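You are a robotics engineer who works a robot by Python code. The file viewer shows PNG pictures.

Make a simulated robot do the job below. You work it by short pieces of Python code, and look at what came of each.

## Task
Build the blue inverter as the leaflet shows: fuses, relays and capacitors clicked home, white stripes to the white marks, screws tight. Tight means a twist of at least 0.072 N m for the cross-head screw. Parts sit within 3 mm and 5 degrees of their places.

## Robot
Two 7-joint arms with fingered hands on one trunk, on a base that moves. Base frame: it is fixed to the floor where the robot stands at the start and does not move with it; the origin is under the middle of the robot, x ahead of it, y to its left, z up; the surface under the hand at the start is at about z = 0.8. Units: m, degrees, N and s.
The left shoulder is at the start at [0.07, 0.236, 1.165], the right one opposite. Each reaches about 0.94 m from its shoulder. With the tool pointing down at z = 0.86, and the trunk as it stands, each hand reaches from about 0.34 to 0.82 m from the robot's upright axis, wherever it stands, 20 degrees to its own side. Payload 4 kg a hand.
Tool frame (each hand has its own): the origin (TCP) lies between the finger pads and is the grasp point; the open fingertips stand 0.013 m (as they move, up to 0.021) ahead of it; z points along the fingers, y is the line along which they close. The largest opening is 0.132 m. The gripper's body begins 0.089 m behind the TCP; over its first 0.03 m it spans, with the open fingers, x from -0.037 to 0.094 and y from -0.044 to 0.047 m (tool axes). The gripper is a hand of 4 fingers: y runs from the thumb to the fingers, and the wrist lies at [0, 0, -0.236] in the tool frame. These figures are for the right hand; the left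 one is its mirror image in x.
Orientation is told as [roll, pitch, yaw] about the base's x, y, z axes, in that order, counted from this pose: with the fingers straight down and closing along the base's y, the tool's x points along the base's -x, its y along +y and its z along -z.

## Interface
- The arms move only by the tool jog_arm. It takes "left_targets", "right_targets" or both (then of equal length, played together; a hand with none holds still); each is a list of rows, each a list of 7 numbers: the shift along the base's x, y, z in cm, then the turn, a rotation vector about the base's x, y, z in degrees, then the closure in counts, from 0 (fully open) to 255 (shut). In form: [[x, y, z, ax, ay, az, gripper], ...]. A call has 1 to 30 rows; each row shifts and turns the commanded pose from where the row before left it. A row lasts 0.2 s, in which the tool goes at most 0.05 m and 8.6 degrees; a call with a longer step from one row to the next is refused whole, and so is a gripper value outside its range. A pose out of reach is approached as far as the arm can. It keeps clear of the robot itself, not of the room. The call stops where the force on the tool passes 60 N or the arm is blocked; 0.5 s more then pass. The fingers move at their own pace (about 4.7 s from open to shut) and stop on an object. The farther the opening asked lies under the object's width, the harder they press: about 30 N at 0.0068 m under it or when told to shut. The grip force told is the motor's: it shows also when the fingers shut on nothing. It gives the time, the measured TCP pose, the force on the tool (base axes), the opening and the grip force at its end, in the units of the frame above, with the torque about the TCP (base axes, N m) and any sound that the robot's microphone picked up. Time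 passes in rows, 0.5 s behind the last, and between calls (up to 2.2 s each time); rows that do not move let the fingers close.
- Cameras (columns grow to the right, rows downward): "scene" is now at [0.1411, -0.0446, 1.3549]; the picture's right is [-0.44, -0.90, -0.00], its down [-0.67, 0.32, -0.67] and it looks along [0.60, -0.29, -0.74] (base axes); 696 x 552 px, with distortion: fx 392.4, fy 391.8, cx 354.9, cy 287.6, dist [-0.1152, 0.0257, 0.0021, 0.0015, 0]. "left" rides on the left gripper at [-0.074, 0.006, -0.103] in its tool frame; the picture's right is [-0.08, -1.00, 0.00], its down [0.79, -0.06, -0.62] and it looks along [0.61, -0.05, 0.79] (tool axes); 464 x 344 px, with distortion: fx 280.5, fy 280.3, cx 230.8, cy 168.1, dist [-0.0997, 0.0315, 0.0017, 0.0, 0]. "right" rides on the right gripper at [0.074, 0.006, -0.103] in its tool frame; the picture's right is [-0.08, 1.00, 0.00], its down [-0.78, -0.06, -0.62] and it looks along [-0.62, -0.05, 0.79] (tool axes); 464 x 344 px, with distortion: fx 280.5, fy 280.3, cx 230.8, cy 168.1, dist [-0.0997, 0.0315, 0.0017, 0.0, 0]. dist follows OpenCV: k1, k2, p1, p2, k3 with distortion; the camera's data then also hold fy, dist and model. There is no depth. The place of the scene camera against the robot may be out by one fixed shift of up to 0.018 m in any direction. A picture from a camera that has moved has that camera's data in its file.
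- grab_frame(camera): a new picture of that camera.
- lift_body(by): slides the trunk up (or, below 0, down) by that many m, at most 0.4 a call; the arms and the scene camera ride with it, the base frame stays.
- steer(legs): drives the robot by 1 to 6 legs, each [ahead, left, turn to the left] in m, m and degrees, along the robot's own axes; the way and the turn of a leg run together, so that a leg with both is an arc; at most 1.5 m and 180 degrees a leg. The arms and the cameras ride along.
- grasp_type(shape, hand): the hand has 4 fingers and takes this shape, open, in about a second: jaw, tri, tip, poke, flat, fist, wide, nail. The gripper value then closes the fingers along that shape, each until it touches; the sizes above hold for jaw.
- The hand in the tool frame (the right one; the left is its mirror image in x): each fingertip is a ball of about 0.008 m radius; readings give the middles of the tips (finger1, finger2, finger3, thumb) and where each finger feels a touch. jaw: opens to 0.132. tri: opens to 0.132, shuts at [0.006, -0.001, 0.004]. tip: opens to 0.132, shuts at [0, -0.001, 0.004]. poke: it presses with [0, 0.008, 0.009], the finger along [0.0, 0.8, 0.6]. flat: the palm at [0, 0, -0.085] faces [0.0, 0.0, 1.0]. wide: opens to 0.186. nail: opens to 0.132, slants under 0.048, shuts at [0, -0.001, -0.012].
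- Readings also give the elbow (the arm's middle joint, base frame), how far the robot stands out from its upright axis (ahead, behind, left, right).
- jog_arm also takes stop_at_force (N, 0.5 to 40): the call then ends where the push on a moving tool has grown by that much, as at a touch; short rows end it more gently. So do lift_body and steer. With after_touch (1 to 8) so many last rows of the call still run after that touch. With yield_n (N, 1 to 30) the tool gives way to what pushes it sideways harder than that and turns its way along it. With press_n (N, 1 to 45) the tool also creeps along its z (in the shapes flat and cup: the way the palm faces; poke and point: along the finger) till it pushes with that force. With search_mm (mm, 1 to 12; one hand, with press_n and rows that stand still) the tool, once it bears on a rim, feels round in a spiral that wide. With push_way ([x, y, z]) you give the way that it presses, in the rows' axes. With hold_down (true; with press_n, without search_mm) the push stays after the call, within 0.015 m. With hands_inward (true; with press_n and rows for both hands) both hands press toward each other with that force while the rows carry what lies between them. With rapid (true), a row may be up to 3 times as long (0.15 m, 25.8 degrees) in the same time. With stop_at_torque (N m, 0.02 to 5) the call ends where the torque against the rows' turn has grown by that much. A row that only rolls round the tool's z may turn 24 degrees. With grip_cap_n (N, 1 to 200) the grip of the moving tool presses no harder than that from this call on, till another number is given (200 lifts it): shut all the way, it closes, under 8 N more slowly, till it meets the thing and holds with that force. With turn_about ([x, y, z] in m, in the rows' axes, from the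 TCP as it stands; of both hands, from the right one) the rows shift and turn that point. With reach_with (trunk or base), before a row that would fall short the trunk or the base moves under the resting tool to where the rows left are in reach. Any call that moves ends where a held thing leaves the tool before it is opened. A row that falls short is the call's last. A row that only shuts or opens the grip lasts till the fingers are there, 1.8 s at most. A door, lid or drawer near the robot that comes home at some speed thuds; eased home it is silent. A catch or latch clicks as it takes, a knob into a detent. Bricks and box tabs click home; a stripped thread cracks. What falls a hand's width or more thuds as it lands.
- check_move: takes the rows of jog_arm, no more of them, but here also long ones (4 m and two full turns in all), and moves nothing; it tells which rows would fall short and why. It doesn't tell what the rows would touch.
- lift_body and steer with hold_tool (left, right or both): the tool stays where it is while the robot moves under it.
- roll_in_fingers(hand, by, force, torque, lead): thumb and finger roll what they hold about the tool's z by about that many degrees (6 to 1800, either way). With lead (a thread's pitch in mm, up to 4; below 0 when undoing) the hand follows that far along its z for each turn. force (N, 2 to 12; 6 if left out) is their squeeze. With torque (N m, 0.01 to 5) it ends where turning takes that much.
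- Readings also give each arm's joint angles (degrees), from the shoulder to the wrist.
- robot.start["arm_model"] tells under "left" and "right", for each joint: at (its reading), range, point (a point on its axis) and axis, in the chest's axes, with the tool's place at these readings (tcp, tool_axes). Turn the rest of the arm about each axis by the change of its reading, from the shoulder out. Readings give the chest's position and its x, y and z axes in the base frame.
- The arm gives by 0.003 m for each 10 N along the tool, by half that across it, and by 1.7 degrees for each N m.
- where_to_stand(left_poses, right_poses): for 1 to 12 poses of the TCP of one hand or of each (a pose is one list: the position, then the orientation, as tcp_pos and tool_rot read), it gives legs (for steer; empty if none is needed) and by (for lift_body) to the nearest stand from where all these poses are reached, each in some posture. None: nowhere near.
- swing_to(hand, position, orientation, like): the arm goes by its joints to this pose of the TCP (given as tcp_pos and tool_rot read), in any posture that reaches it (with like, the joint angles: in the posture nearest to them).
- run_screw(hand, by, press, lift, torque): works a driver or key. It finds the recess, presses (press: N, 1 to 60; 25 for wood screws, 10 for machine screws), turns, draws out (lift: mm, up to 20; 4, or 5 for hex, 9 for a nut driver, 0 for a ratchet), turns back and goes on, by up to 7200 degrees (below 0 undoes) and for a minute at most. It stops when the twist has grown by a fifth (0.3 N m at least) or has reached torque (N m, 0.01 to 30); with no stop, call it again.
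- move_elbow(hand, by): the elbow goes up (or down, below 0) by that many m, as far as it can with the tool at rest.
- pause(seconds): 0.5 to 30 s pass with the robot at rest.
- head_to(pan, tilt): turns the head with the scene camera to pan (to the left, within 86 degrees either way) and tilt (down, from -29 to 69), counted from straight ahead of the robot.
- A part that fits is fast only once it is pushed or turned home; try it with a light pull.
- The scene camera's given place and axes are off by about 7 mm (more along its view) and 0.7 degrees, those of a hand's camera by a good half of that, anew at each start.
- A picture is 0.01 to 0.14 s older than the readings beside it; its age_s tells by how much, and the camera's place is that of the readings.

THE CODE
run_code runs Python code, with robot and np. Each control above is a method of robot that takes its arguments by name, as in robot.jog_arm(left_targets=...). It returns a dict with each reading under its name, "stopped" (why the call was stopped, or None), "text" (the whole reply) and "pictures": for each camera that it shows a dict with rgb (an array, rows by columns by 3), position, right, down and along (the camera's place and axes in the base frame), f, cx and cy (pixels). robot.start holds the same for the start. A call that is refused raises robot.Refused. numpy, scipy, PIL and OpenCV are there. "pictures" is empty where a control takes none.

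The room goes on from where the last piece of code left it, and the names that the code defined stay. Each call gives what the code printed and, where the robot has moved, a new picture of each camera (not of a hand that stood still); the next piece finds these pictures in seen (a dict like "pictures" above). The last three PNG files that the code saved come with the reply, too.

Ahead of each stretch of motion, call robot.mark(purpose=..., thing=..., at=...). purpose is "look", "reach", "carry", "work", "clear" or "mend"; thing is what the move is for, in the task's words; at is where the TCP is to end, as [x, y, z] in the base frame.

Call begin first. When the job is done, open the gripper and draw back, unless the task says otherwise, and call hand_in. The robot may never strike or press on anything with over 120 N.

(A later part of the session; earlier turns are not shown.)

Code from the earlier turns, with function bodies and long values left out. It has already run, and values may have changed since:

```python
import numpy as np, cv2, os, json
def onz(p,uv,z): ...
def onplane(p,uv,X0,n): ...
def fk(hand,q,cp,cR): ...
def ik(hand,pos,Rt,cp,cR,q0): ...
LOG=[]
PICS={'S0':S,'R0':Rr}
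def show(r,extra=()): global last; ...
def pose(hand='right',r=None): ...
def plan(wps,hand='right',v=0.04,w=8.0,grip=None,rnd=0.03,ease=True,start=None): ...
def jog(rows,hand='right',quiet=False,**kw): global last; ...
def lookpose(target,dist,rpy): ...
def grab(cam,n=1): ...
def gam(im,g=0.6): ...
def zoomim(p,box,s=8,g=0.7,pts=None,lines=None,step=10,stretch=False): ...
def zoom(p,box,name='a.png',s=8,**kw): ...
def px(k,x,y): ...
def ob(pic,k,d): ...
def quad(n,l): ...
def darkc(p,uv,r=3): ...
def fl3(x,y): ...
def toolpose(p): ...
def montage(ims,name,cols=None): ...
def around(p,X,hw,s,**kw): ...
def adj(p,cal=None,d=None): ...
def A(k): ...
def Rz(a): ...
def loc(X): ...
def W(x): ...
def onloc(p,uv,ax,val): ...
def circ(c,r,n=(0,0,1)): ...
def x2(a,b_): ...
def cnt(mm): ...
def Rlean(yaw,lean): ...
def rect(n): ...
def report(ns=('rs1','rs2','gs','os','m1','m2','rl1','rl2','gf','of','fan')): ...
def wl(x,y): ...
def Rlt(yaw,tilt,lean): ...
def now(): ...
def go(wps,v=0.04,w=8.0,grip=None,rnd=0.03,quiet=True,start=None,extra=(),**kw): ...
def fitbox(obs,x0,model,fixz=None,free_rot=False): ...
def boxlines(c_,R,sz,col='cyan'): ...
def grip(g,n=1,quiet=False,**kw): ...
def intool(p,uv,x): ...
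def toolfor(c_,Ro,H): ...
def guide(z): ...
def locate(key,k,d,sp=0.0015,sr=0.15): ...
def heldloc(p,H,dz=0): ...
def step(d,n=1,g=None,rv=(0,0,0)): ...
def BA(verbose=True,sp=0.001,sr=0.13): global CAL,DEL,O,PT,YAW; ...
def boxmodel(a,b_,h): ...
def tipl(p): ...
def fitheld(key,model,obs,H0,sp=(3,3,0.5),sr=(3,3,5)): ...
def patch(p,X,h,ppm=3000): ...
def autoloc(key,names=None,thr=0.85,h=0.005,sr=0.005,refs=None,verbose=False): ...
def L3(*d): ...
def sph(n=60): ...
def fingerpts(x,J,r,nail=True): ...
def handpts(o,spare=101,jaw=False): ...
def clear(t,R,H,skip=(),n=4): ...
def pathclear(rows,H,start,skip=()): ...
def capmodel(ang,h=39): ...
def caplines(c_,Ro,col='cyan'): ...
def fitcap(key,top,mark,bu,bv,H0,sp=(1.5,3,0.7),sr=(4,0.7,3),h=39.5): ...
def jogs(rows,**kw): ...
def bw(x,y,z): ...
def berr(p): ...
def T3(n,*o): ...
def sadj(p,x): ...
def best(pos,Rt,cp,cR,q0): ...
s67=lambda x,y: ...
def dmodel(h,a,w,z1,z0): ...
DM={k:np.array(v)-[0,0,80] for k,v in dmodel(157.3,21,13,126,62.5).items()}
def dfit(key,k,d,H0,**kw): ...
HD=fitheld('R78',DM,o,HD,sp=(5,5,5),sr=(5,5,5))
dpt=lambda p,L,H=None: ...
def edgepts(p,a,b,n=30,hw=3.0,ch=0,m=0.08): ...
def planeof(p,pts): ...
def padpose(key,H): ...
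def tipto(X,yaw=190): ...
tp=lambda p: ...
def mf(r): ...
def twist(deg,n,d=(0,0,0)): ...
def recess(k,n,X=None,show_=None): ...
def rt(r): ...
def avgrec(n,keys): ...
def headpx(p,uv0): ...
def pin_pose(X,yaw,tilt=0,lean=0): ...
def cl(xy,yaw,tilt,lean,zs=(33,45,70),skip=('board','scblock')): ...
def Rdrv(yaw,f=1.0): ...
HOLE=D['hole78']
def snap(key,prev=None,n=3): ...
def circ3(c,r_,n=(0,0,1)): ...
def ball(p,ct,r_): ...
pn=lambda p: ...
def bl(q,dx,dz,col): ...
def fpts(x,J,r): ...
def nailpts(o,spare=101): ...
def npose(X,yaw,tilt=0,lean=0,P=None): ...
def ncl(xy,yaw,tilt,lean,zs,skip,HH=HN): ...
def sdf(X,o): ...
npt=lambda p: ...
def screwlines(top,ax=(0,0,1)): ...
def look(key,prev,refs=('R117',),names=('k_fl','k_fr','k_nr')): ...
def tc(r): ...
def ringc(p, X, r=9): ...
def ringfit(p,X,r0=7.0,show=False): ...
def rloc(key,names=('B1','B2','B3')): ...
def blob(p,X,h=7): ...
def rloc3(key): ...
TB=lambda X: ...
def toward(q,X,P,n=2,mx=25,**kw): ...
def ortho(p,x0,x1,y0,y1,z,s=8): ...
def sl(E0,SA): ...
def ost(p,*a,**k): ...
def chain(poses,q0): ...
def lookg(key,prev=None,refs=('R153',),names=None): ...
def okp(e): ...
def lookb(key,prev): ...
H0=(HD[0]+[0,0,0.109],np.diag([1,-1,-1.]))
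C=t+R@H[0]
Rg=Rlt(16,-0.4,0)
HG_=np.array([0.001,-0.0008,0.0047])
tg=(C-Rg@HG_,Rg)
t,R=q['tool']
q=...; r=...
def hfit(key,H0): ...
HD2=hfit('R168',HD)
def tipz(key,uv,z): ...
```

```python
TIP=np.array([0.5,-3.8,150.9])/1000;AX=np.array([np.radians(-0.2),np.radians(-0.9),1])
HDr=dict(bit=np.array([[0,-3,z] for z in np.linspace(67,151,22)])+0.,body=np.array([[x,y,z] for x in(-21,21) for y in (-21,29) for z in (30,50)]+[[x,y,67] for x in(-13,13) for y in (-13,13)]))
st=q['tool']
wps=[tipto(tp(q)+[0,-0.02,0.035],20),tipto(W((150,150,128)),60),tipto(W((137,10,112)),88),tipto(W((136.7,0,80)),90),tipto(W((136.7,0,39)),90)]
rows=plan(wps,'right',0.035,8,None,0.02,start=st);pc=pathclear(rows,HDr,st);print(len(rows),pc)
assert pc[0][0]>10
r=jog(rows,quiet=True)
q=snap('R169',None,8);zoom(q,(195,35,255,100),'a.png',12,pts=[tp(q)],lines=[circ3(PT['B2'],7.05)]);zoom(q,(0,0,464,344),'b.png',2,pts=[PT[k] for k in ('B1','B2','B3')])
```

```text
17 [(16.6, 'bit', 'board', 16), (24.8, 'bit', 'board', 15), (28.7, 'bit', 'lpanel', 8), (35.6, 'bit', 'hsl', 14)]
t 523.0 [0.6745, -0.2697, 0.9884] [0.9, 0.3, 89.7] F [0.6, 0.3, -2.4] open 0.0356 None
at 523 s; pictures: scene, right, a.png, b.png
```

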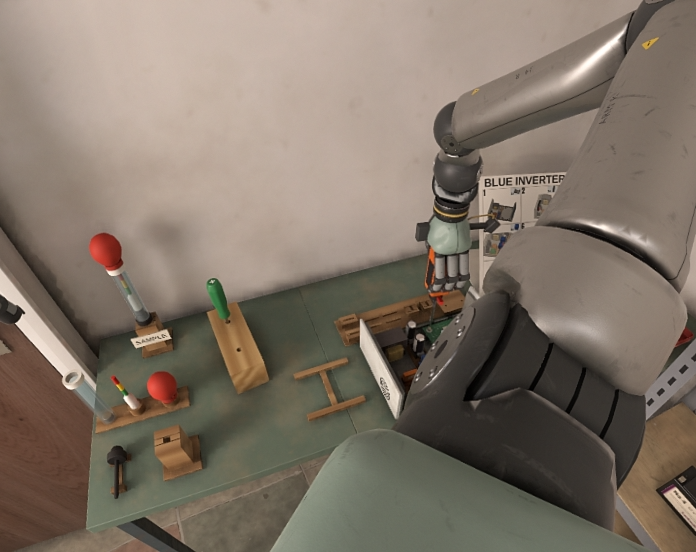

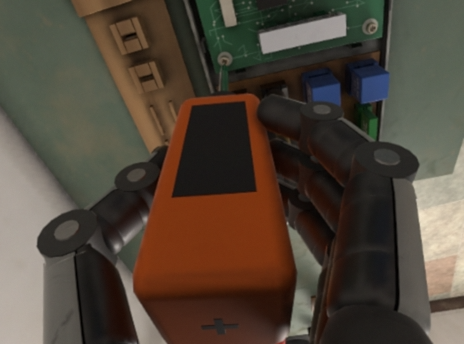

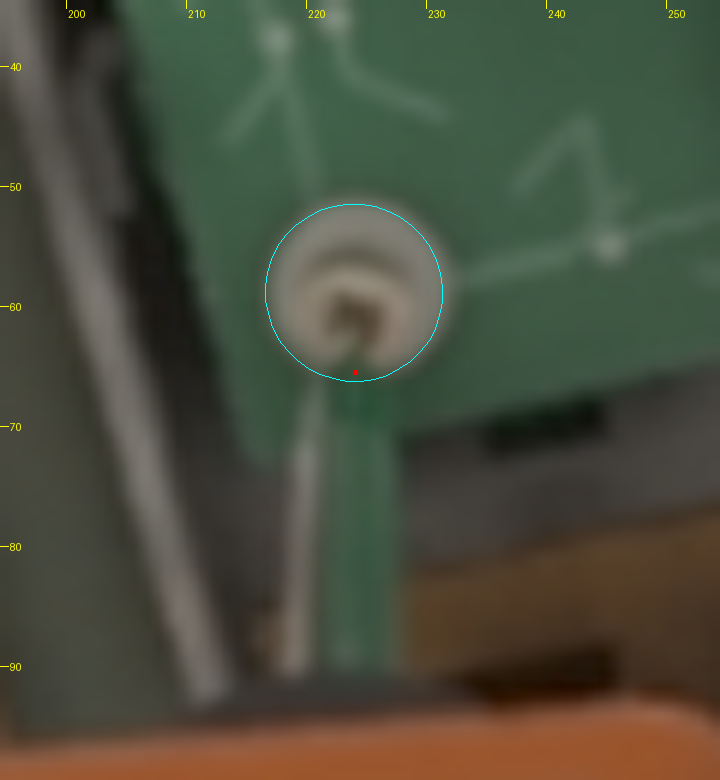

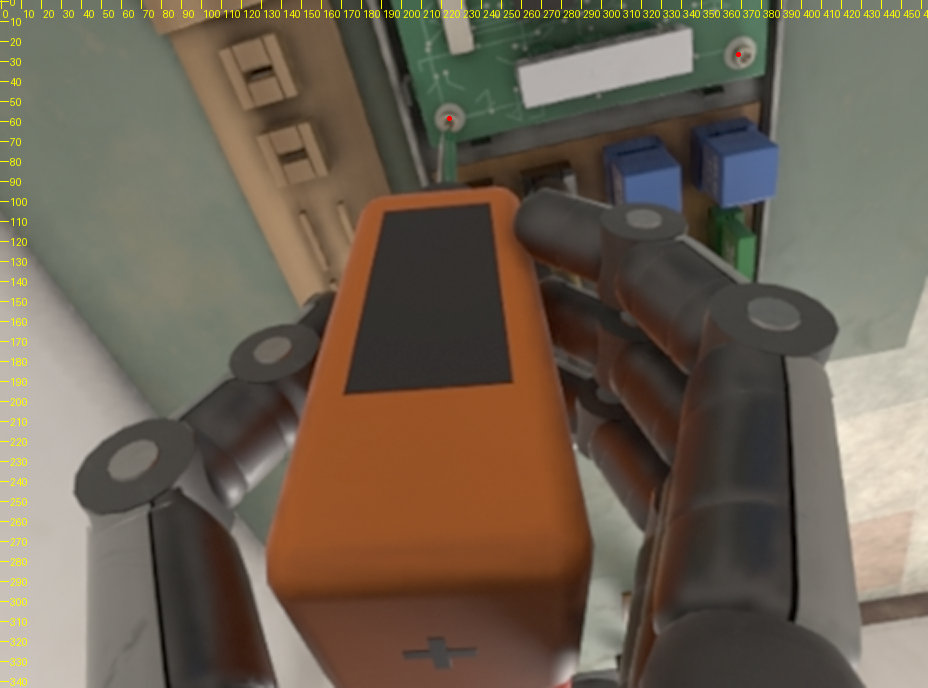

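```python
q=rloc('R169',('B1','B2'));S2=onz(q,(224.0,61.3),0.8288);print(loc(S2),loc(tp(q)),np.degrees((q['tool'][1]@AX)[:2]))
for k in ('R84','R87','R93','R94'): 
    p=A(k);print(k,loc(p['tool'][0]+p['tool'][1]@np.array([0.1,-3.4,149.3])/1000).round(1))
montage([zoomim(A(k),(210,50,240,80),12) for k in ('R84','R87','R93','R95','R101','R169')],'a.png',3)
print([r_['text'][:400] for r_ in LOG if abs(r_['time']-352.7)<0.05])
```

```text
ring [-0.88 -0.42 22.23] r 7.13 48 rms 0.23
ring [136.2   -0.11  22.22] r 7.02 46 rms 0.26
locate [ 0.5  0.4 -0.5] [ 0.01 -0.01 -0.05] res [-0.1  0.1  0.  -0.1]
[137.268    0.4669  28.8   ] [137.3295   1.4412  38.5333] [ 0.0045 -0.0441]
R84 [199.5 -85.9  18. ]
R87 [200.5 -83.7  11.1]
R93 [201.2 -84.8  12.6]
R94 [201.4 -85.2  11.4]
['time: 352.7\nleft_tcp_pos: [0.3871, 0.3246, 1.2761]\nleft_tool_rot: [0.1, 0.2, 48.3]\nleft_force: [0.2, -0.5, -0.2]\nleft_mean force: [0.43, 0.16, 0.08]\nleft_ft_torque: [0.0, -0.01, 0.04]\nleft_opening: 0.1318\nleft_grip_force: 0.0\nleft_shape: jaw\nleft_fingertips: [[-0.0228, 0.0741, 0.0055], [0.0004, 0.0743, 0.006], [0.0223, 0.0736, 0.0055], [0.0002, -0.0757, 0.0041]]\nleft_joint angles: [138.4, -1.7, -1']
at 523 s; pictures: a.png
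```

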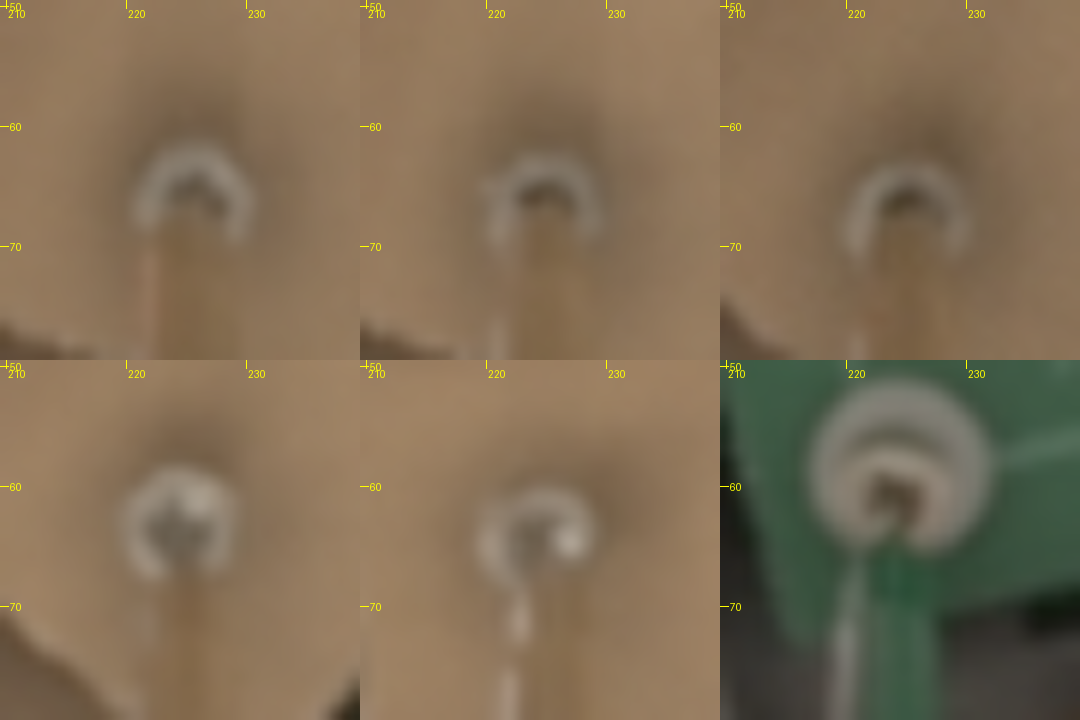

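```python
r=toward(q,W((137.0,0.3,34.0)),TIP)
robot.mark(purpose='work',thing='tighten far-left cross-head screw',at=[float(x) for x in tipto(W((136.7,0,30)),90)[0]])
r=robot.run_screw(hand='right',by=3600,press=12);show(r)
q=snap('R170','R169',8);q=rloc('R170',('B1','B2'));print(loc(tp(q)));zoom(q,(195,35,255,100),'a.png',12,pts=[tp(q)])
```

```text
move [-0.2 -1.2 -4.5]
t 523.6 [0.6751, -0.2718, 0.9861] [0.9, 0.3, 89.7] F [1.3, 0.2, -4.1] open 0.0356 None
Traceback (most recent call last):
  File "code257", line 3, in <module>
    r=robot.run_screw(hand='right',by=3600,press=12);show(r)
Refused: null is not a number from 0 to 20
at 524 s; pictures: scene, right
```

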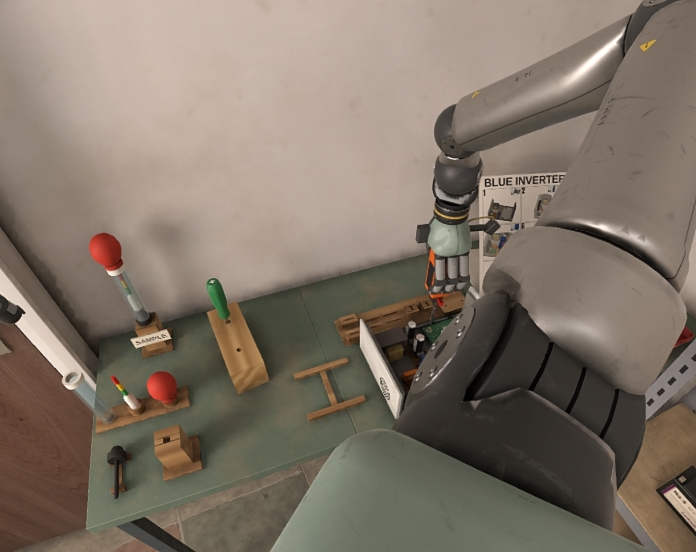

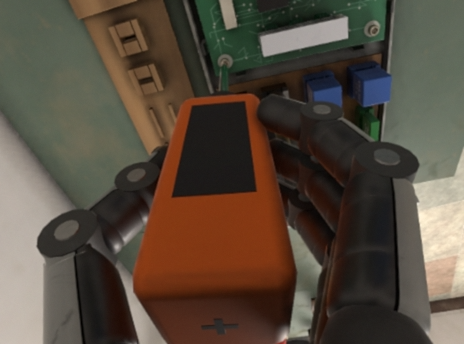

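```python
q=snap('R170','R169',8);q=rloc('R170',('B1','B2'));e=loc(tp(q));print(e);zoom(q,(200,45,250,85),'b.png',12,pts=[tp(q)])
assert abs(e[0]-137)<1.5 and abs(e[1]-0.3)<1.5
r=robot.run_screw(hand='right',by=3600,press=12,lift=4,torque=0.15);show(r)
q=snap('R171','R170',8);q=rloc('R171',('B1','B2'));print(loc(tp(q)));zoom(q,(200,45,250,85),'a.png',12,pts=[tp(q)])
```

```text
ring [ 0.94 -1.33 22.23] r 7.11 48 rms 0.24
ring [137.63  -0.83  22.22] r 7.02 41 rms 0.18
locate [-0.6  1.  -0.2] [ 0.03  0.03 -0.08] res [-0.   0.2  0.  -0.2]
[137.391    0.2886  34.3227]
time: 547.6
right_tcp_pos: [0.6774, -0.2715, 0.9726]
right_tool_rot: [1.8, 0.3, 92.3]
right_force: [-0.4, -0.3, -5.2]
right_ft_torque: [0.0, 0.11, 0.29]
right_opening: 0.0341
right_grip_force: 30.1
right_shape: jaw
right_fingertips: [[0.0225, 0.0241, 0.0048], [-0.0001, 0.028, 0.0069], [-0.0229, 0.0083, 0.0011], [0.0006, -0.0256, 0.0018]]
right_touch: [[0.0223, 0.0195, 0.0052], [-0.0002, 0.0224, 0.0056], [-0.0164, 0.0076, 0.001], [0.0011, -0.0189, 0.0023]]
right_joint angles: [19.8, 121.0, -61.3, 104.5, -47.9, 20.3, -43.9]
right_elbow: [0.4565, -0.3408, 1.455]
heard: click
turned: 0.0
stopped: the twist has grown
ring [-1.4   0.01 22.23] r 7.1 48 rms 0.36
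ring [135.85   0.32  22.22] r 7.06 42 rms 0.08
locate [ 0.5  0.6 -0.8] [ 0.02 -0.01 -0.07] res [-0.1  0.2  0.  -0.2]
[137.7749   0.0773  20.6264]
at 548 s; pictures: scene, right, b.png, a.png
```

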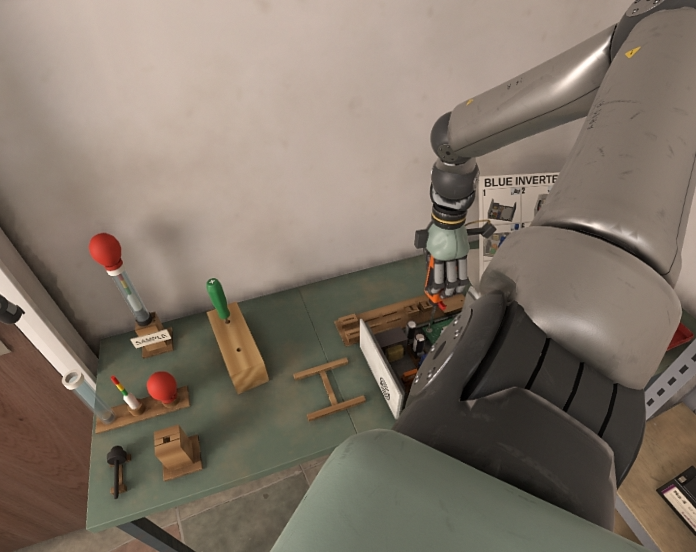

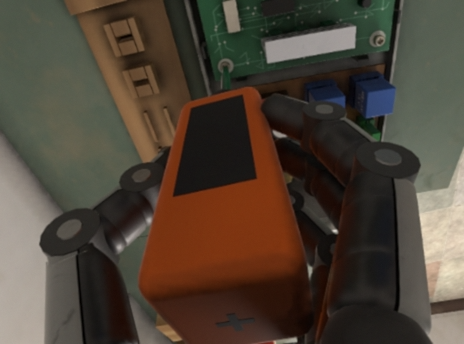

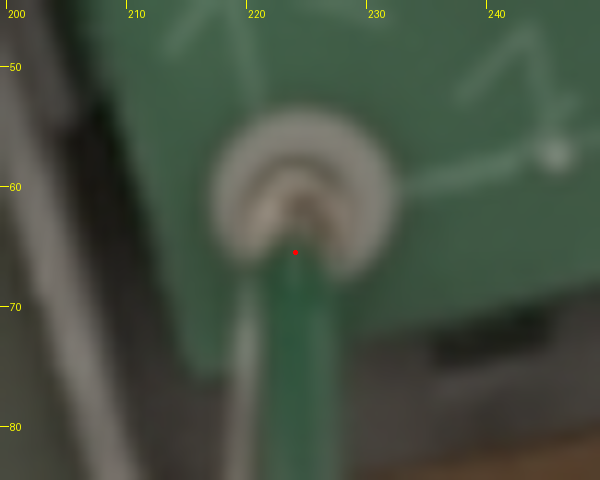

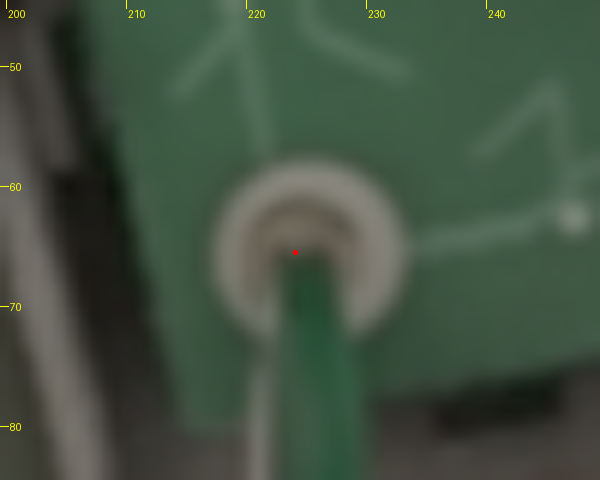

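```python
zoom(q,(130,60,320,344),'c.png',3)
r=jog(twist(8,3)+step((0,0,0),2),quiet=True);tc(r);print(r['right_ft_torque'],r.get('heard'))
q=snap('R172','R171',8);q=rloc('R172',('B1','B2'));print(loc(tp(q)));zoom(q,(200,45,250,85),'a.png',12,pts=[tp(q)]);zoom(q,(130,60,320,344),'b.png',3)
```

```text
t 548.7 [0.6776, -0.2709, 0.9732] [1.6, 0.4, 99.4] F [-0.7, -0.2, -2.3] open 0.0341 None
  touch [[21.3, 19.8, 5.6], [-1.1, 23.9, 5.7], [-16.7, 7.8, 1.2], [1.2, -18.3, 2.9]] tips [[24.1, 4.8], [28.0, 6.9], [8.3, 1.1], [-25.6, 1.8]] grip 29.9 meanF [-0.58, 0.24, -2.51]
[-0.01, 0.04, -0.01] None
ring [ 0.35  0.1  22.23] r 7.09 48 rms 0.43
ring [137.27   0.48  22.22] r 7.05 42 rms 0.2
locate [-0.1  0.  -0.6] [ 0.    0.01 -0.06] res [-0.1  0.2  0.1 -0.2]
[137.896    0.2001  22.5871]
at 549 s; pictures: scene, right, c.png, a.png, b.png
```

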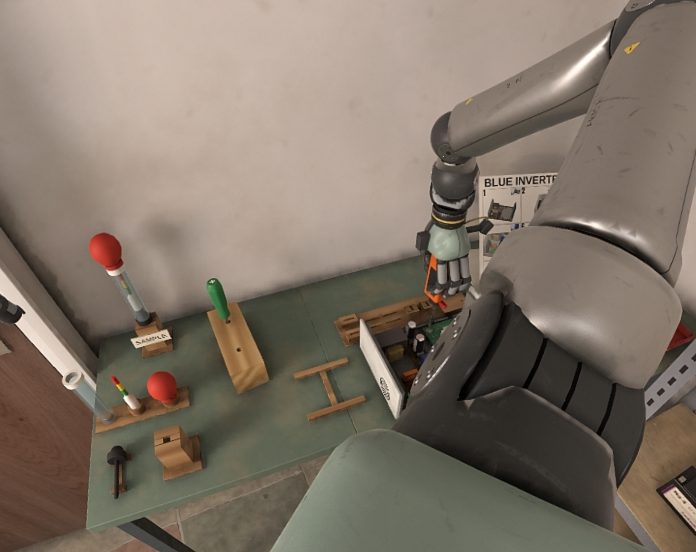

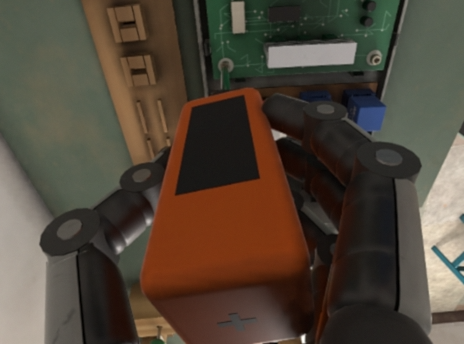

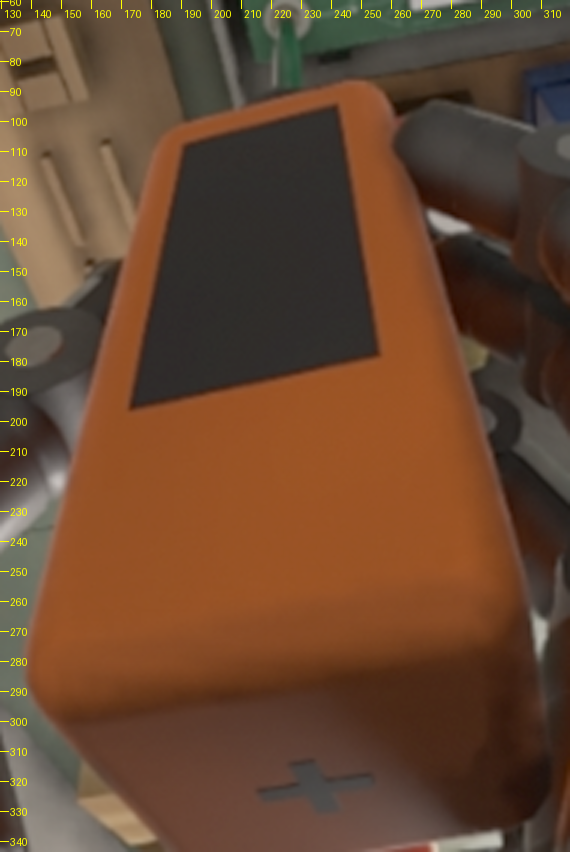

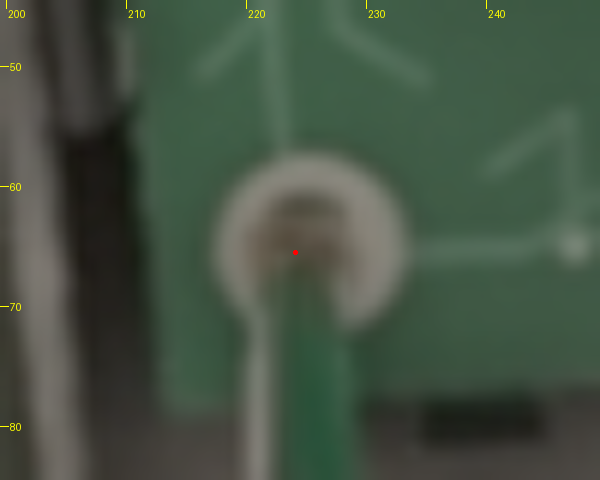

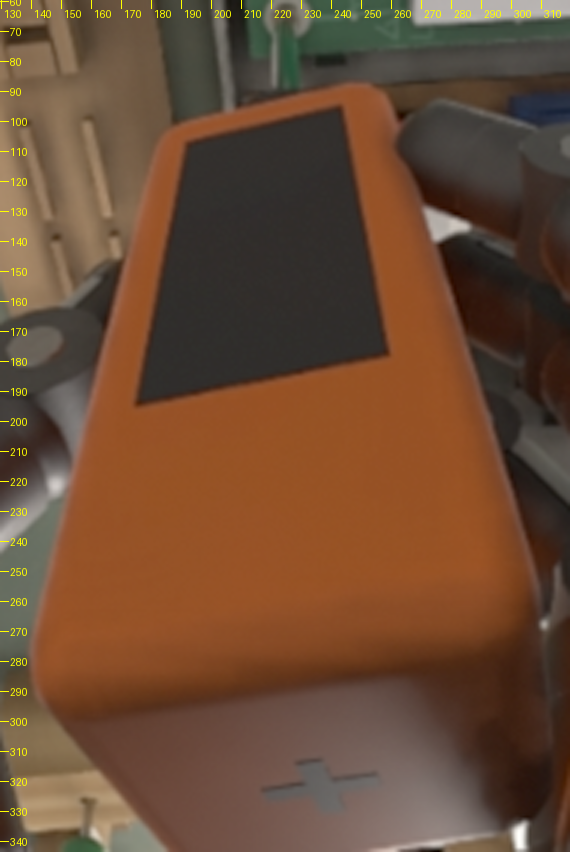

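```python
def hfit2(key,H0,c0=None):
    if c0: H0=fitheld(key,DM,c0,H0,sp=(5,5,5),sr=(5,5,15))
    c,vp=padpose(key,H0);print(key,'vp',vp.round(2))
    H=fitheld(key,DM,{'f_'+n:uv for n,uv in c.items()},H0,sp=(5,5,5),sr=(5,5,15));print('  in tool',(H[0]*1000).round(1),'axis',np.degrees(-H[1][:2,2]).round(2),'roll',np.degrees(np.arctan2(H[1][1,0],H[1][0,0])).round(1),'tip',((H[0]+H[1]@[0,0,-0.1446])*1000).round(1));return H,vp
HD3,vp=hfit2('R172',HD2,dict(f_tl=px('b',134,406),f_tr=px('b',390,353),f_bl=px('b',187,142),f_br=px('b',342,104)))
print(tipz('R172',(224.6,67.2),0.149)*1000)
```

```text
held fit [ 2.3  3.5 -1.   1.4 -1.6 -8.9] res [ 0.1 -0.  -0.1 -0.  -0.4  0.1  0.3 -0. ]
R172 vp [-1.65 -2.18]
held fit [-0.1 -0.2  0.1  0.   0.2  0.4] res [ 0.1 -0.  -0.1  0.   0.2 -0.  -0.2  0.1]
  in tool [4.5 1.8 3.5] axis [-1.19 -2.12] roll -8.5 tip [  1.5  -3.5 148. ]
[ -0.4444  -3.4182 149.    ]
at 549 s; pictures: none, as the robot has not moved
```

```python
TIP=np.array([-0.8,-3.5,149.8])/1000;AX=np.array([np.radians(-1.5),np.radians(-2.1),1])
st=q['tool']
wps=[(st[0]+[0,0,0.022],None),tipto(W((137,-81,48)),145),tipto(W((136.4,-81.3,35)),145)]
rows=step((0,0,4))+plan(wps,'right',0.02,8,None,0.008,start=(st[0]+[0,0,0.004],st[1]));pc=pathclear(rows,HDr,st,('board',));print(len(rows),pc)
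assert pc[0][0]>4
robot.mark(purpose='carry',thing='electric screwdriver to far-right screw',at=[float(x) for x in wps[-1][0]])
r=jog(rows,quiet=True);tc(r)
q=snap('R173','R172',8);q=rloc('R173',('B2','B3'));print(loc(tp(q)));zoom(q,(200,45,250,85),'a.png',12,pts=[tp(q)]);zoom(q,(0,0,464,344),'b.png',2,pts=[PT[k] for k in ('B1','B2','B3')])
HD4,vp=hfit2('R173',HD3);around(q,PT['B2'],14,16,stretch=(1,99.8),g=1).save('c.png')
```

```text
11 [(14.3, 'bit', 'tabR2', 10), (14.5, 'bit', 'floor', 0), (14.6, 'bit', 'conn', 4), (14.9, 'bit', 'conn', 5)]
t 551.4 [0.6861, -0.3515, 0.9819] [2.2, 1.3, 145.4] F [-0.7, -0.1, -3.3] open 0.0341 None
  touch [[22.0, 20.0, 5.0], [-1.4, 23.7, 6.3], [-17.0, 8.3, 1.1], [1.2, -19.2, 1.8]] tips [[24.1, 4.8], [28.0, 6.9], [8.3, 1.1], [-24.7, 2.2]] grip 29.6 meanF None
ring [136.79  -1.05  22.22] r 7.04 34 rms 0.08
ring [136.76 -82.27  22.25] r 6.97 31 rms 0.08
locate [-0.4  0.8  0.2] [ 0.01  0.01 -0.04] res [-0.2 -0.2  0.1  0.2]
[135.0666 -82.3178  32.4489]
R173 vp [-2.   -2.61]
held fit [-0.   0.   0.1  0.4 -0.4  0.1] res [ 0.1 -0.  -0.1 -0.   0.2 -0.  -0.2  0. ]
  in tool [4.4 1.8 3.6] axis [-1.54 -2.56] roll -8.4 tip [  0.6  -4.6 148. ]
at 551 s; pictures: scene, right, a.png, b.png, c.png
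```

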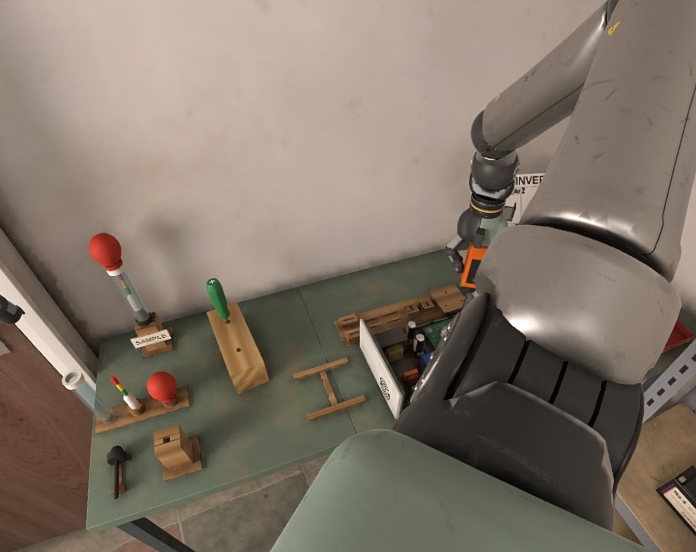

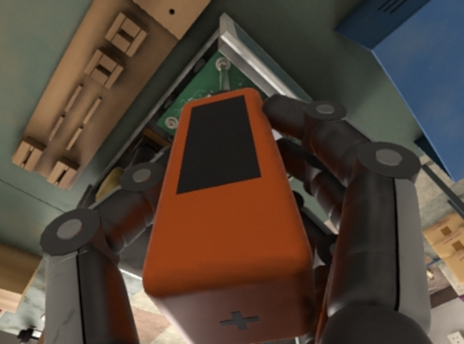

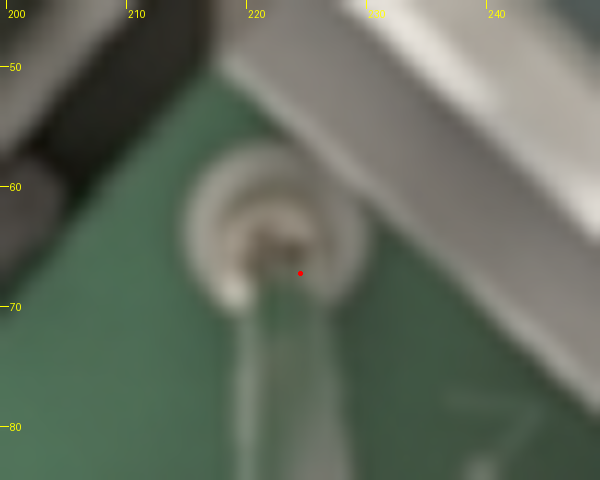

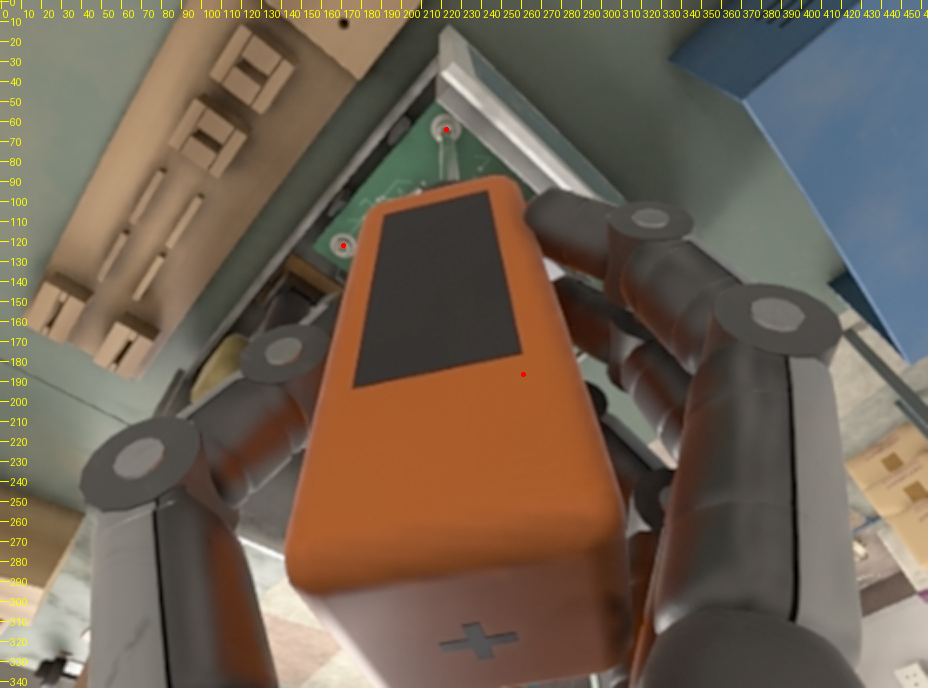

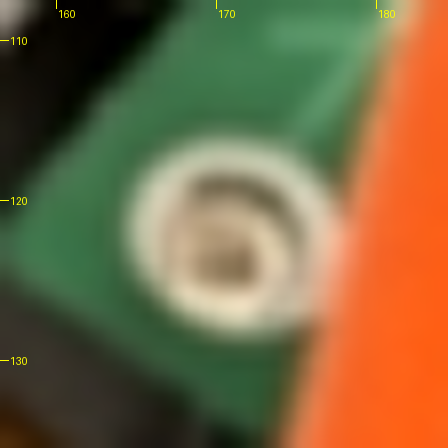

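```python
TIP=tipz('R173',(223.0,67.8),0.1498);AX=np.array([np.radians(-1.8),np.radians(-2.5),1]);S3=onz(q,(222.3,65.7),0.829);print(TIP,loc(S3),loc(tp(q)))
assert np.linalg.norm((S3-tp(q))[:2])<0.0016
robot.mark(purpose='work',thing='tighten far-right cross-head screw',at=[float(x) for x in q['tool'][0]-[0,0,0.01]])
r=robot.run_screw(hand='right',by=3600,press=12,lift=4,torque=0.15);show(r)
q=snap('R174','R173',8);q=rloc('R174',('B2','B3'));print(loc(tp(q)));zoom(q,(200,45,250,85),'a.png',12,pts=[tp(q)])
```

```text
[-0.0011 -0.005   0.1498] [136.8782 -81.3245  29.    ] [135.8156 -81.0264  32.3835]
time: 571.1
right_tcp_pos: [0.6885, -0.348, 0.972]
right_tool_rot: [3.2, 2.3, 147.8]
right_force: [0.6, 0.6, -5.0]
right_ft_torque: [0.01, -0.02, 0.25]
right_opening: 0.0346
right_grip_force: 30.4
right_shape: jaw
right_fingertips: [[0.0225, 0.0241, 0.0048], [0.0, 0.0291, 0.0063], [-0.0229, 0.0083, 0.0011], [-0.0004, -0.0247, 0.0022]]
right_touch: [[0.0223, 0.0199, 0.0047], [-0.0011, 0.0246, 0.0061], [-0.0166, 0.0083, 0.0017], [0.0013, -0.0189, 0.0019]]
right_joint angles: [9.4, 125.4, -68.0, 99.7, -33.3, 23.7, -101.3]
right_elbow: [0.4655, -0.3188, 1.4816]
heard: click
turned: 0.0
stopped: the twist has grown
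ring [136.39   0.66  22.22] r 7.02 41 rms 0.08
ring [136.59 -80.67  22.25] r 7.05 36 rms 0.12
locate [-0.2 -0.2  0. ] [-0.02  0.   -0.06] res [-0.2 -0.2  0.2  0.2]
[138.0691 -82.3828  21.1633]
at 571 s; pictures: scene, right, a.png
```

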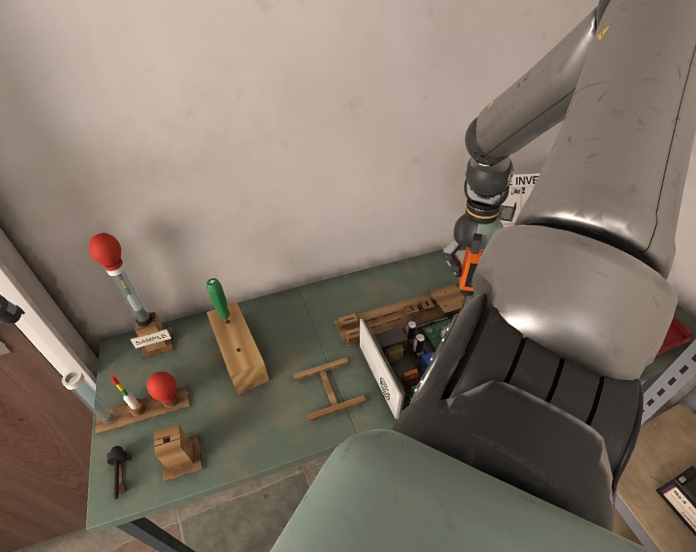

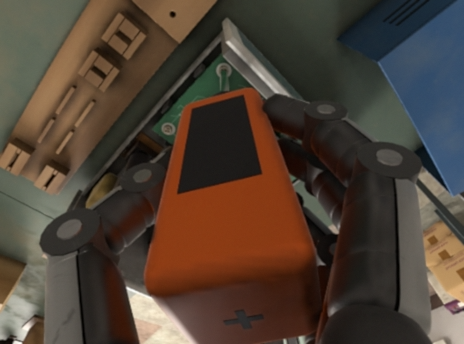

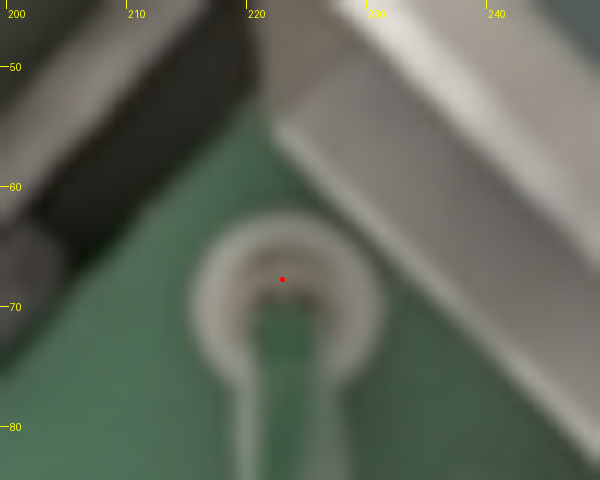

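```python
HD5,vp=hfit2('R174',HD4);TIP=tipz('R174',(223.3,70.5),0.1492);AX=np.array([*np.radians(vp),1]);print(TIP)
rows=twist(6,2)+step((0,0,4))
t0,R0=q['tool'];st=(t0+np.array(rows)[:,:3].sum(0)/100,Rz(6)@R0)
wps=[(st[0]+[0,0,0.052],None),tipto(W((0,0,80)),172),tipto(W((0,0,40)),175)]
rw=plan(wps,'right',0.025,8,None,0.012,start=st);HDr['bit']=np.array([HD5[0]*1000+(TIP*1000-HD5[0]*1000)*s for s in np.linspace(0.43,1,22)]);pc=pathclear(rw,HDr,st,('board',));print(len(rw),pc)
assert pc[0][0]>6
robot.mark(purpose='carry',thing='electric screwdriver to near-left screw',at=[float(x) for x in wps[-1][0]])
r=jog(rows+rw,quiet=True);tc(r)
q=snap('R175',None,8);HD6,vp=hfit2('R175',HD5);q=rloc('R175',('B1',));print(loc(tp(q)));zoom(q,(200,45,250,95),'a.png',12,pts=[tp(q)]);zoom(q,(0,0,464,344),'b.png',2,pts=[PT[k] for k in ('B1','B2','B3')])
```

```text
R174 vp [-2.78 -2.99]
held fit [ 0.1  0.6 -0.3  0.4 -0.7 -1.7] res [ 0.1  0.  -0.1 -0.   0.2 -0.  -0.2  0. ]
  in tool [4.5 2.5 3.3] axis [-2.34 -2.95] roll -10.0 tip [ -1.4  -4.9 147.6]
[-0.0034 -0.0049  0.1492]
13 [(16.3, 'bit', 'tabR2', 0), (20.1, 'bit', 'tabL1', 12), (20.4, 'bit', 'rpanel_in', 1), (21.4, 'bit', 'hsr', 4)]
t 574.7 [0.5378, -0.2871, 0.9924] [2.9, 2.8, 174.5] F [0.1, -0.3, -2.7] open 0.0341 None
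  touch [[21.7, 21.1, 4.9], [-0.9, 23.6, 6.1], [-16.7, 8.1, 0.5], [0.7, -19.2, 2.4]] tips [[25.6, 5.1], [29.1, 6.3], [8.3, 1.1], [-24.2, 1.3]] grip 30.9 meanF None
R175 vp [-2.57 -3.21]
held fit [0.  0.1 0.  0.2 0.2 1.3] res [ 0.1  0.  -0.1 -0.   0.2 -0.  -0.2  0. ]
  in tool [4.5 2.5 3.3] axis [-2.08 -3.17] roll -8.8 tip [ -0.7  -5.5 147.6]
ring [ 1.55  0.1  22.23] r 7.01 48 rms 0.35
locate [-1.2 -0.3  0.3] [-0.01  0.04 -0.  ] res [0.  0.1]
[ 0.2384  2.0867 43.4529]
at 575 s; pictures: scene, right, a.png, b.png
```

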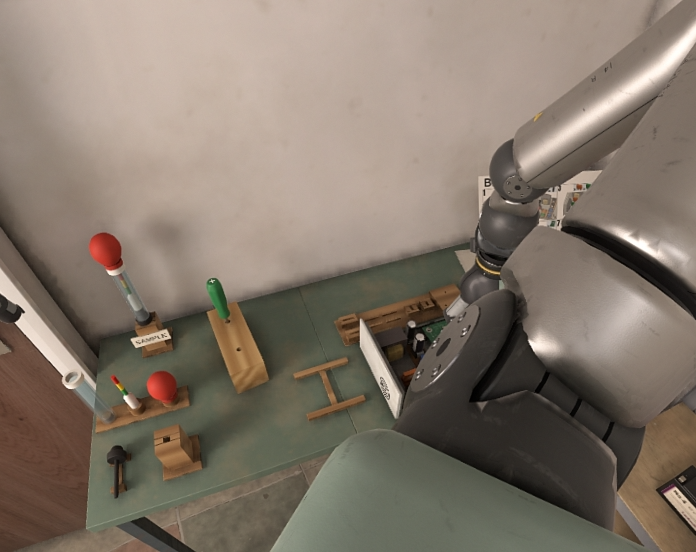

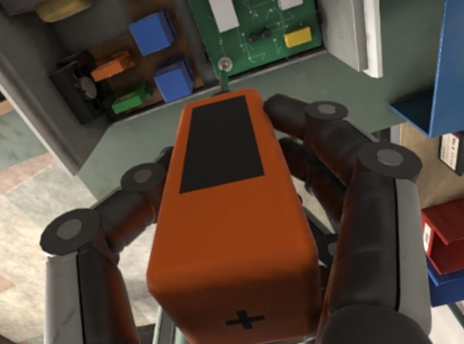

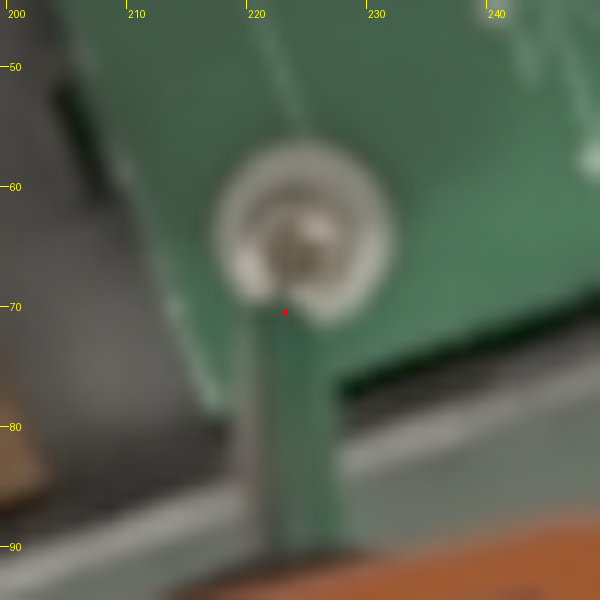

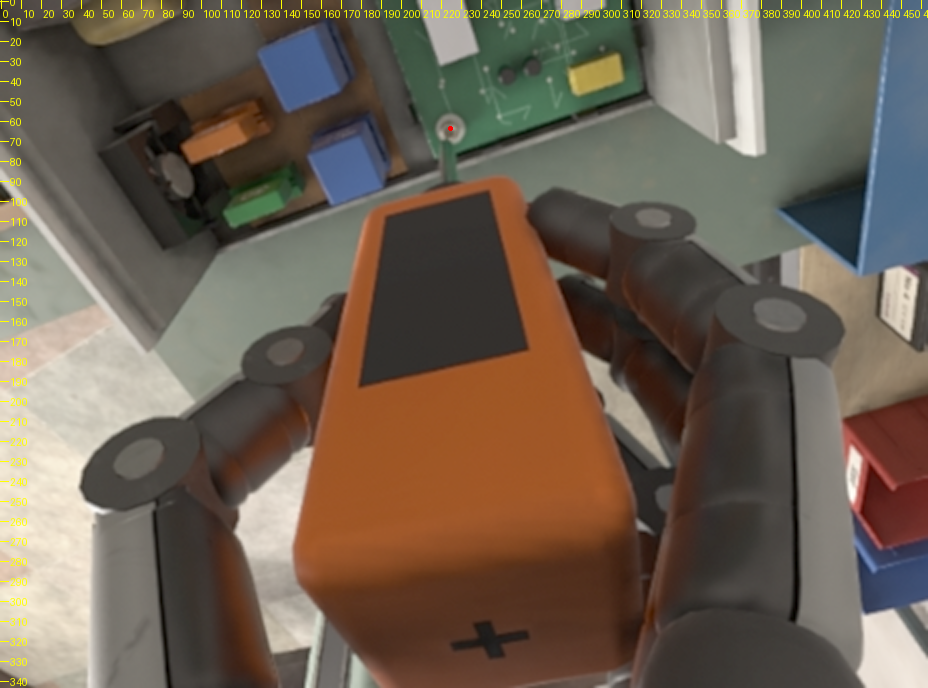

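```python
TIP=tipz('R175',(222.8,70.3),0.1492);S1=onz(q,(224.3,65.5),0.829);print(loc(S1),loc(tp(q)))
r=toward(q,W((0.1,0.3,34.5)),TIP)
q=snap('R176','R175',8);q=rloc('R176',('B1',));e=loc(tp(q));print(e);zoom(q,(200,45,250,95),'b.png',12,pts=[tp(q)])
assert np.hypot(e[0]-0.1,e[1]-0.3)<1.6
robot.mark(purpose='work',thing='tighten near-left cross-head screw',at=[float(x) for x in q['tool'][0]-[0,0,0.012]])
r=robot.run_screw(hand='right',by=3600,press=12,lift=4,torque=0.15);show(r)
q=snap('R177','R176',8);q=rloc('R177',('B1',));print(loc(tp(q)));zoom(q,(200,45,250,95),'a.png',12,pts=[tp(q)])
```

```text
[ 0.5317  0.6148 29.    ] [ 0.5588  2.4557 43.4411]
move [-0.1 -2.2 -8.9]
t 575.6 [0.5392, -0.2908, 0.9833] [3.1, 2.7, 174.5] F [-0.4, -0.8, -4.2] open 0.0341 None
ring [-0.25  0.07 22.23] r 7.06 44 rms 0.43
locate [-0.4 -0.2  0.1] [-0.    0.01 -0.  ] res [0. 0.]
[ 0.7206 -0.9979 33.5476]
time: 597.5
right_tcp_pos: [0.538, -0.2867, 0.9715]
right_tool_rot: [3.8, 3.1, 176.9]
right_force: [0.1, -0.4, -5.0]
right_ft_torque: [0.0, 0.02, 0.26]
right_opening: 0.0337
right_grip_force: 29.8
right_shape: jaw
right_fingertips: [[0.0228, 0.0245, 0.0048], [0.0, 0.0291, 0.0063], [-0.0232, 0.0079, 0.0009], [-0.0008, -0.0254, 0.0022]]
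right_touch: [[0.0214, 0.0207, 0.0051], [-0.0008, 0.0237, 0.0055], [-0.0176, 0.0062, 0.0016], [0.0014, -0.0194, 0.0024]]
right_joint angles: [23.7, 137.4, -79.1, 134.0, -32.4, 1.8, -123.2]
right_elbow: [0.3846, -0.3465, 1.5232]
heard: click
turned: 0.0
stopped: the twist has grown
ring [-0.71 -0.41 22.23] r 7.07 41 rms 0.12
locate [ 0.4  0.4 -0.1] [ 0.01 -0.01  0.  ] res [-0. -0.]
[ 1.5753  0.8507 22.5757]
at 598 s; pictures: scene, right, b.png, a.png
```

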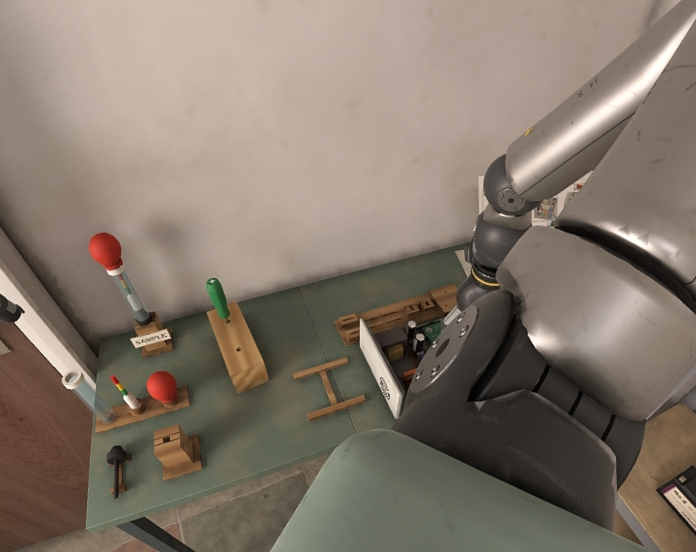

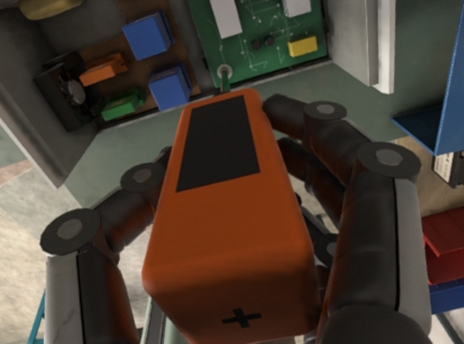

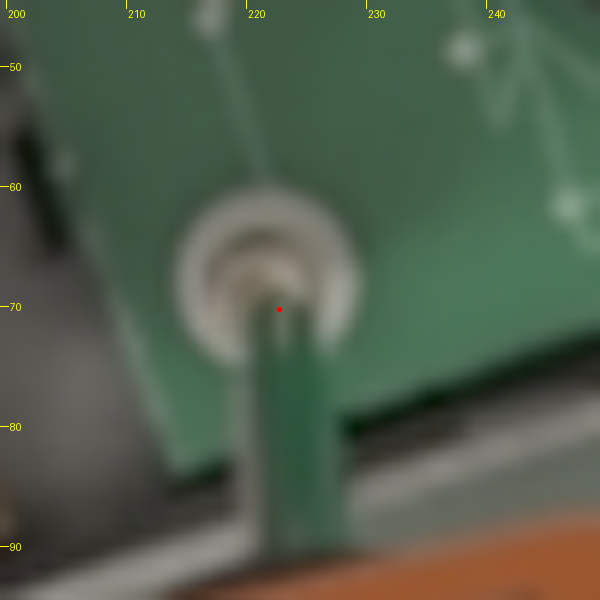

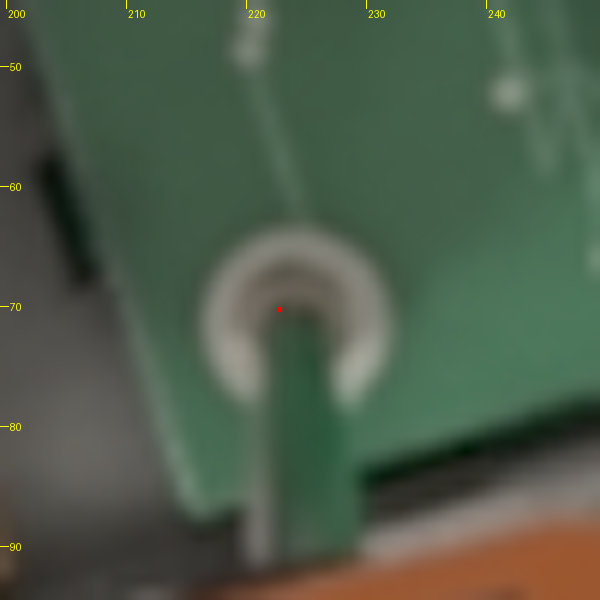

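```python
HD7,vp=hfit2('R177',HD6);TIP=tipz('R177',(223.8,71.3),0.149);AX=np.array([*np.radians(vp),1]);print(TIP,onz(A('R168'),(227.9,59.3),0.8663))
rows=twist(6,2)+step((0,0,4))
t0,R0=q['tool'];st=(t0+np.array(rows)[:,:3].sum(0)/100,Rz(6)@R0)
wps=[(st[0]+[0,0,0.06],None),tipto(W((10,50,135)),184),tipto(HOLE+[-0.02,-0.07,0.062],187),tipto(HOLE+[0,0,0.035],187),tipto(HOLE+[0,0,0.011],187)]
rw=plan(wps,'right',0.038,8,None,0.018,start=st);pc=pathclear(rw,HDr,st,('board',));print(len(rw),pc)
assert pc[0][0]>10
print(robot.check_move(right_targets=rows+rw)['text'][:100])
robot.mark(purpose='carry',thing='electric screwdriver back to its stand',at=[float(x) for x in tipto(HOLE-[0,0,0.064],187)[0]])
r=jog(rows+rw,quiet=True);tc(r)
q=snap('R178',None,8);HD8,vp=hfit2('R178',HD7);print(tp(q));zoom(q,(200,45,250,95),'a.png',12,pts=[tp(q),HOLE])
```

```text
R177 vp [-3.26 -2.71]
held fit [ 0.1 -0.2  0.  -0.4 -0.7 -1.6] res [ 0.1 -0.  -0.1 -0.   0.2 -0.  -0.2  0. ]
  in tool [4.6 2.4 3.4] axis [-2.82 -2.66] roll -10.3 tip [ -2.5  -4.4 147.7]
[-0.0042 -0.0045  0.149 ] [0.6783 0.1415 0.8663]
17 [(21.5, 'bit', 'tabL1', 0), (34.5, 'bit', 'lpanel', 6), (38.9, 'bit', 'lpanel', 7), (40.4, 'bit', 'hsl', 1)]
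every row is in reach
right fingertips at the last pose, as now bent (base frame): [[0.703, 0.122, 1
t 602.0 [0.6797, 0.1455, 1.027] [2.4, 3.4, -173.6] F [0.2, 0.1, -3.4] open 0.0337 None
  touch [[22.8, 20.2, 5.3], [-1.0, 24.1, 6.2], [-16.9, 6.9, 2.0], [1.2, -18.4, 2.3]] tips [[24.5, 4.8], [29.1, 6.3], [7.9, 0.9], [-25.4, 2.2]] grip 29.7 meanF None
R178 vp [-3.06 -2.98]
held fit [ 0.   0.1 -0.1  0.2  0.2  1.3] res [ 0.1  0.  -0.1 -0.   0.2  0.  -0.2  0. ]
  in tool [4.6 2.4 3.3] axis [-2.57 -2.94] roll -9.0 tip [ -1.9  -5.  147.6]
[0.6821 0.1448 0.8778]
at 602 s; pictures: scene, right, a.png
```

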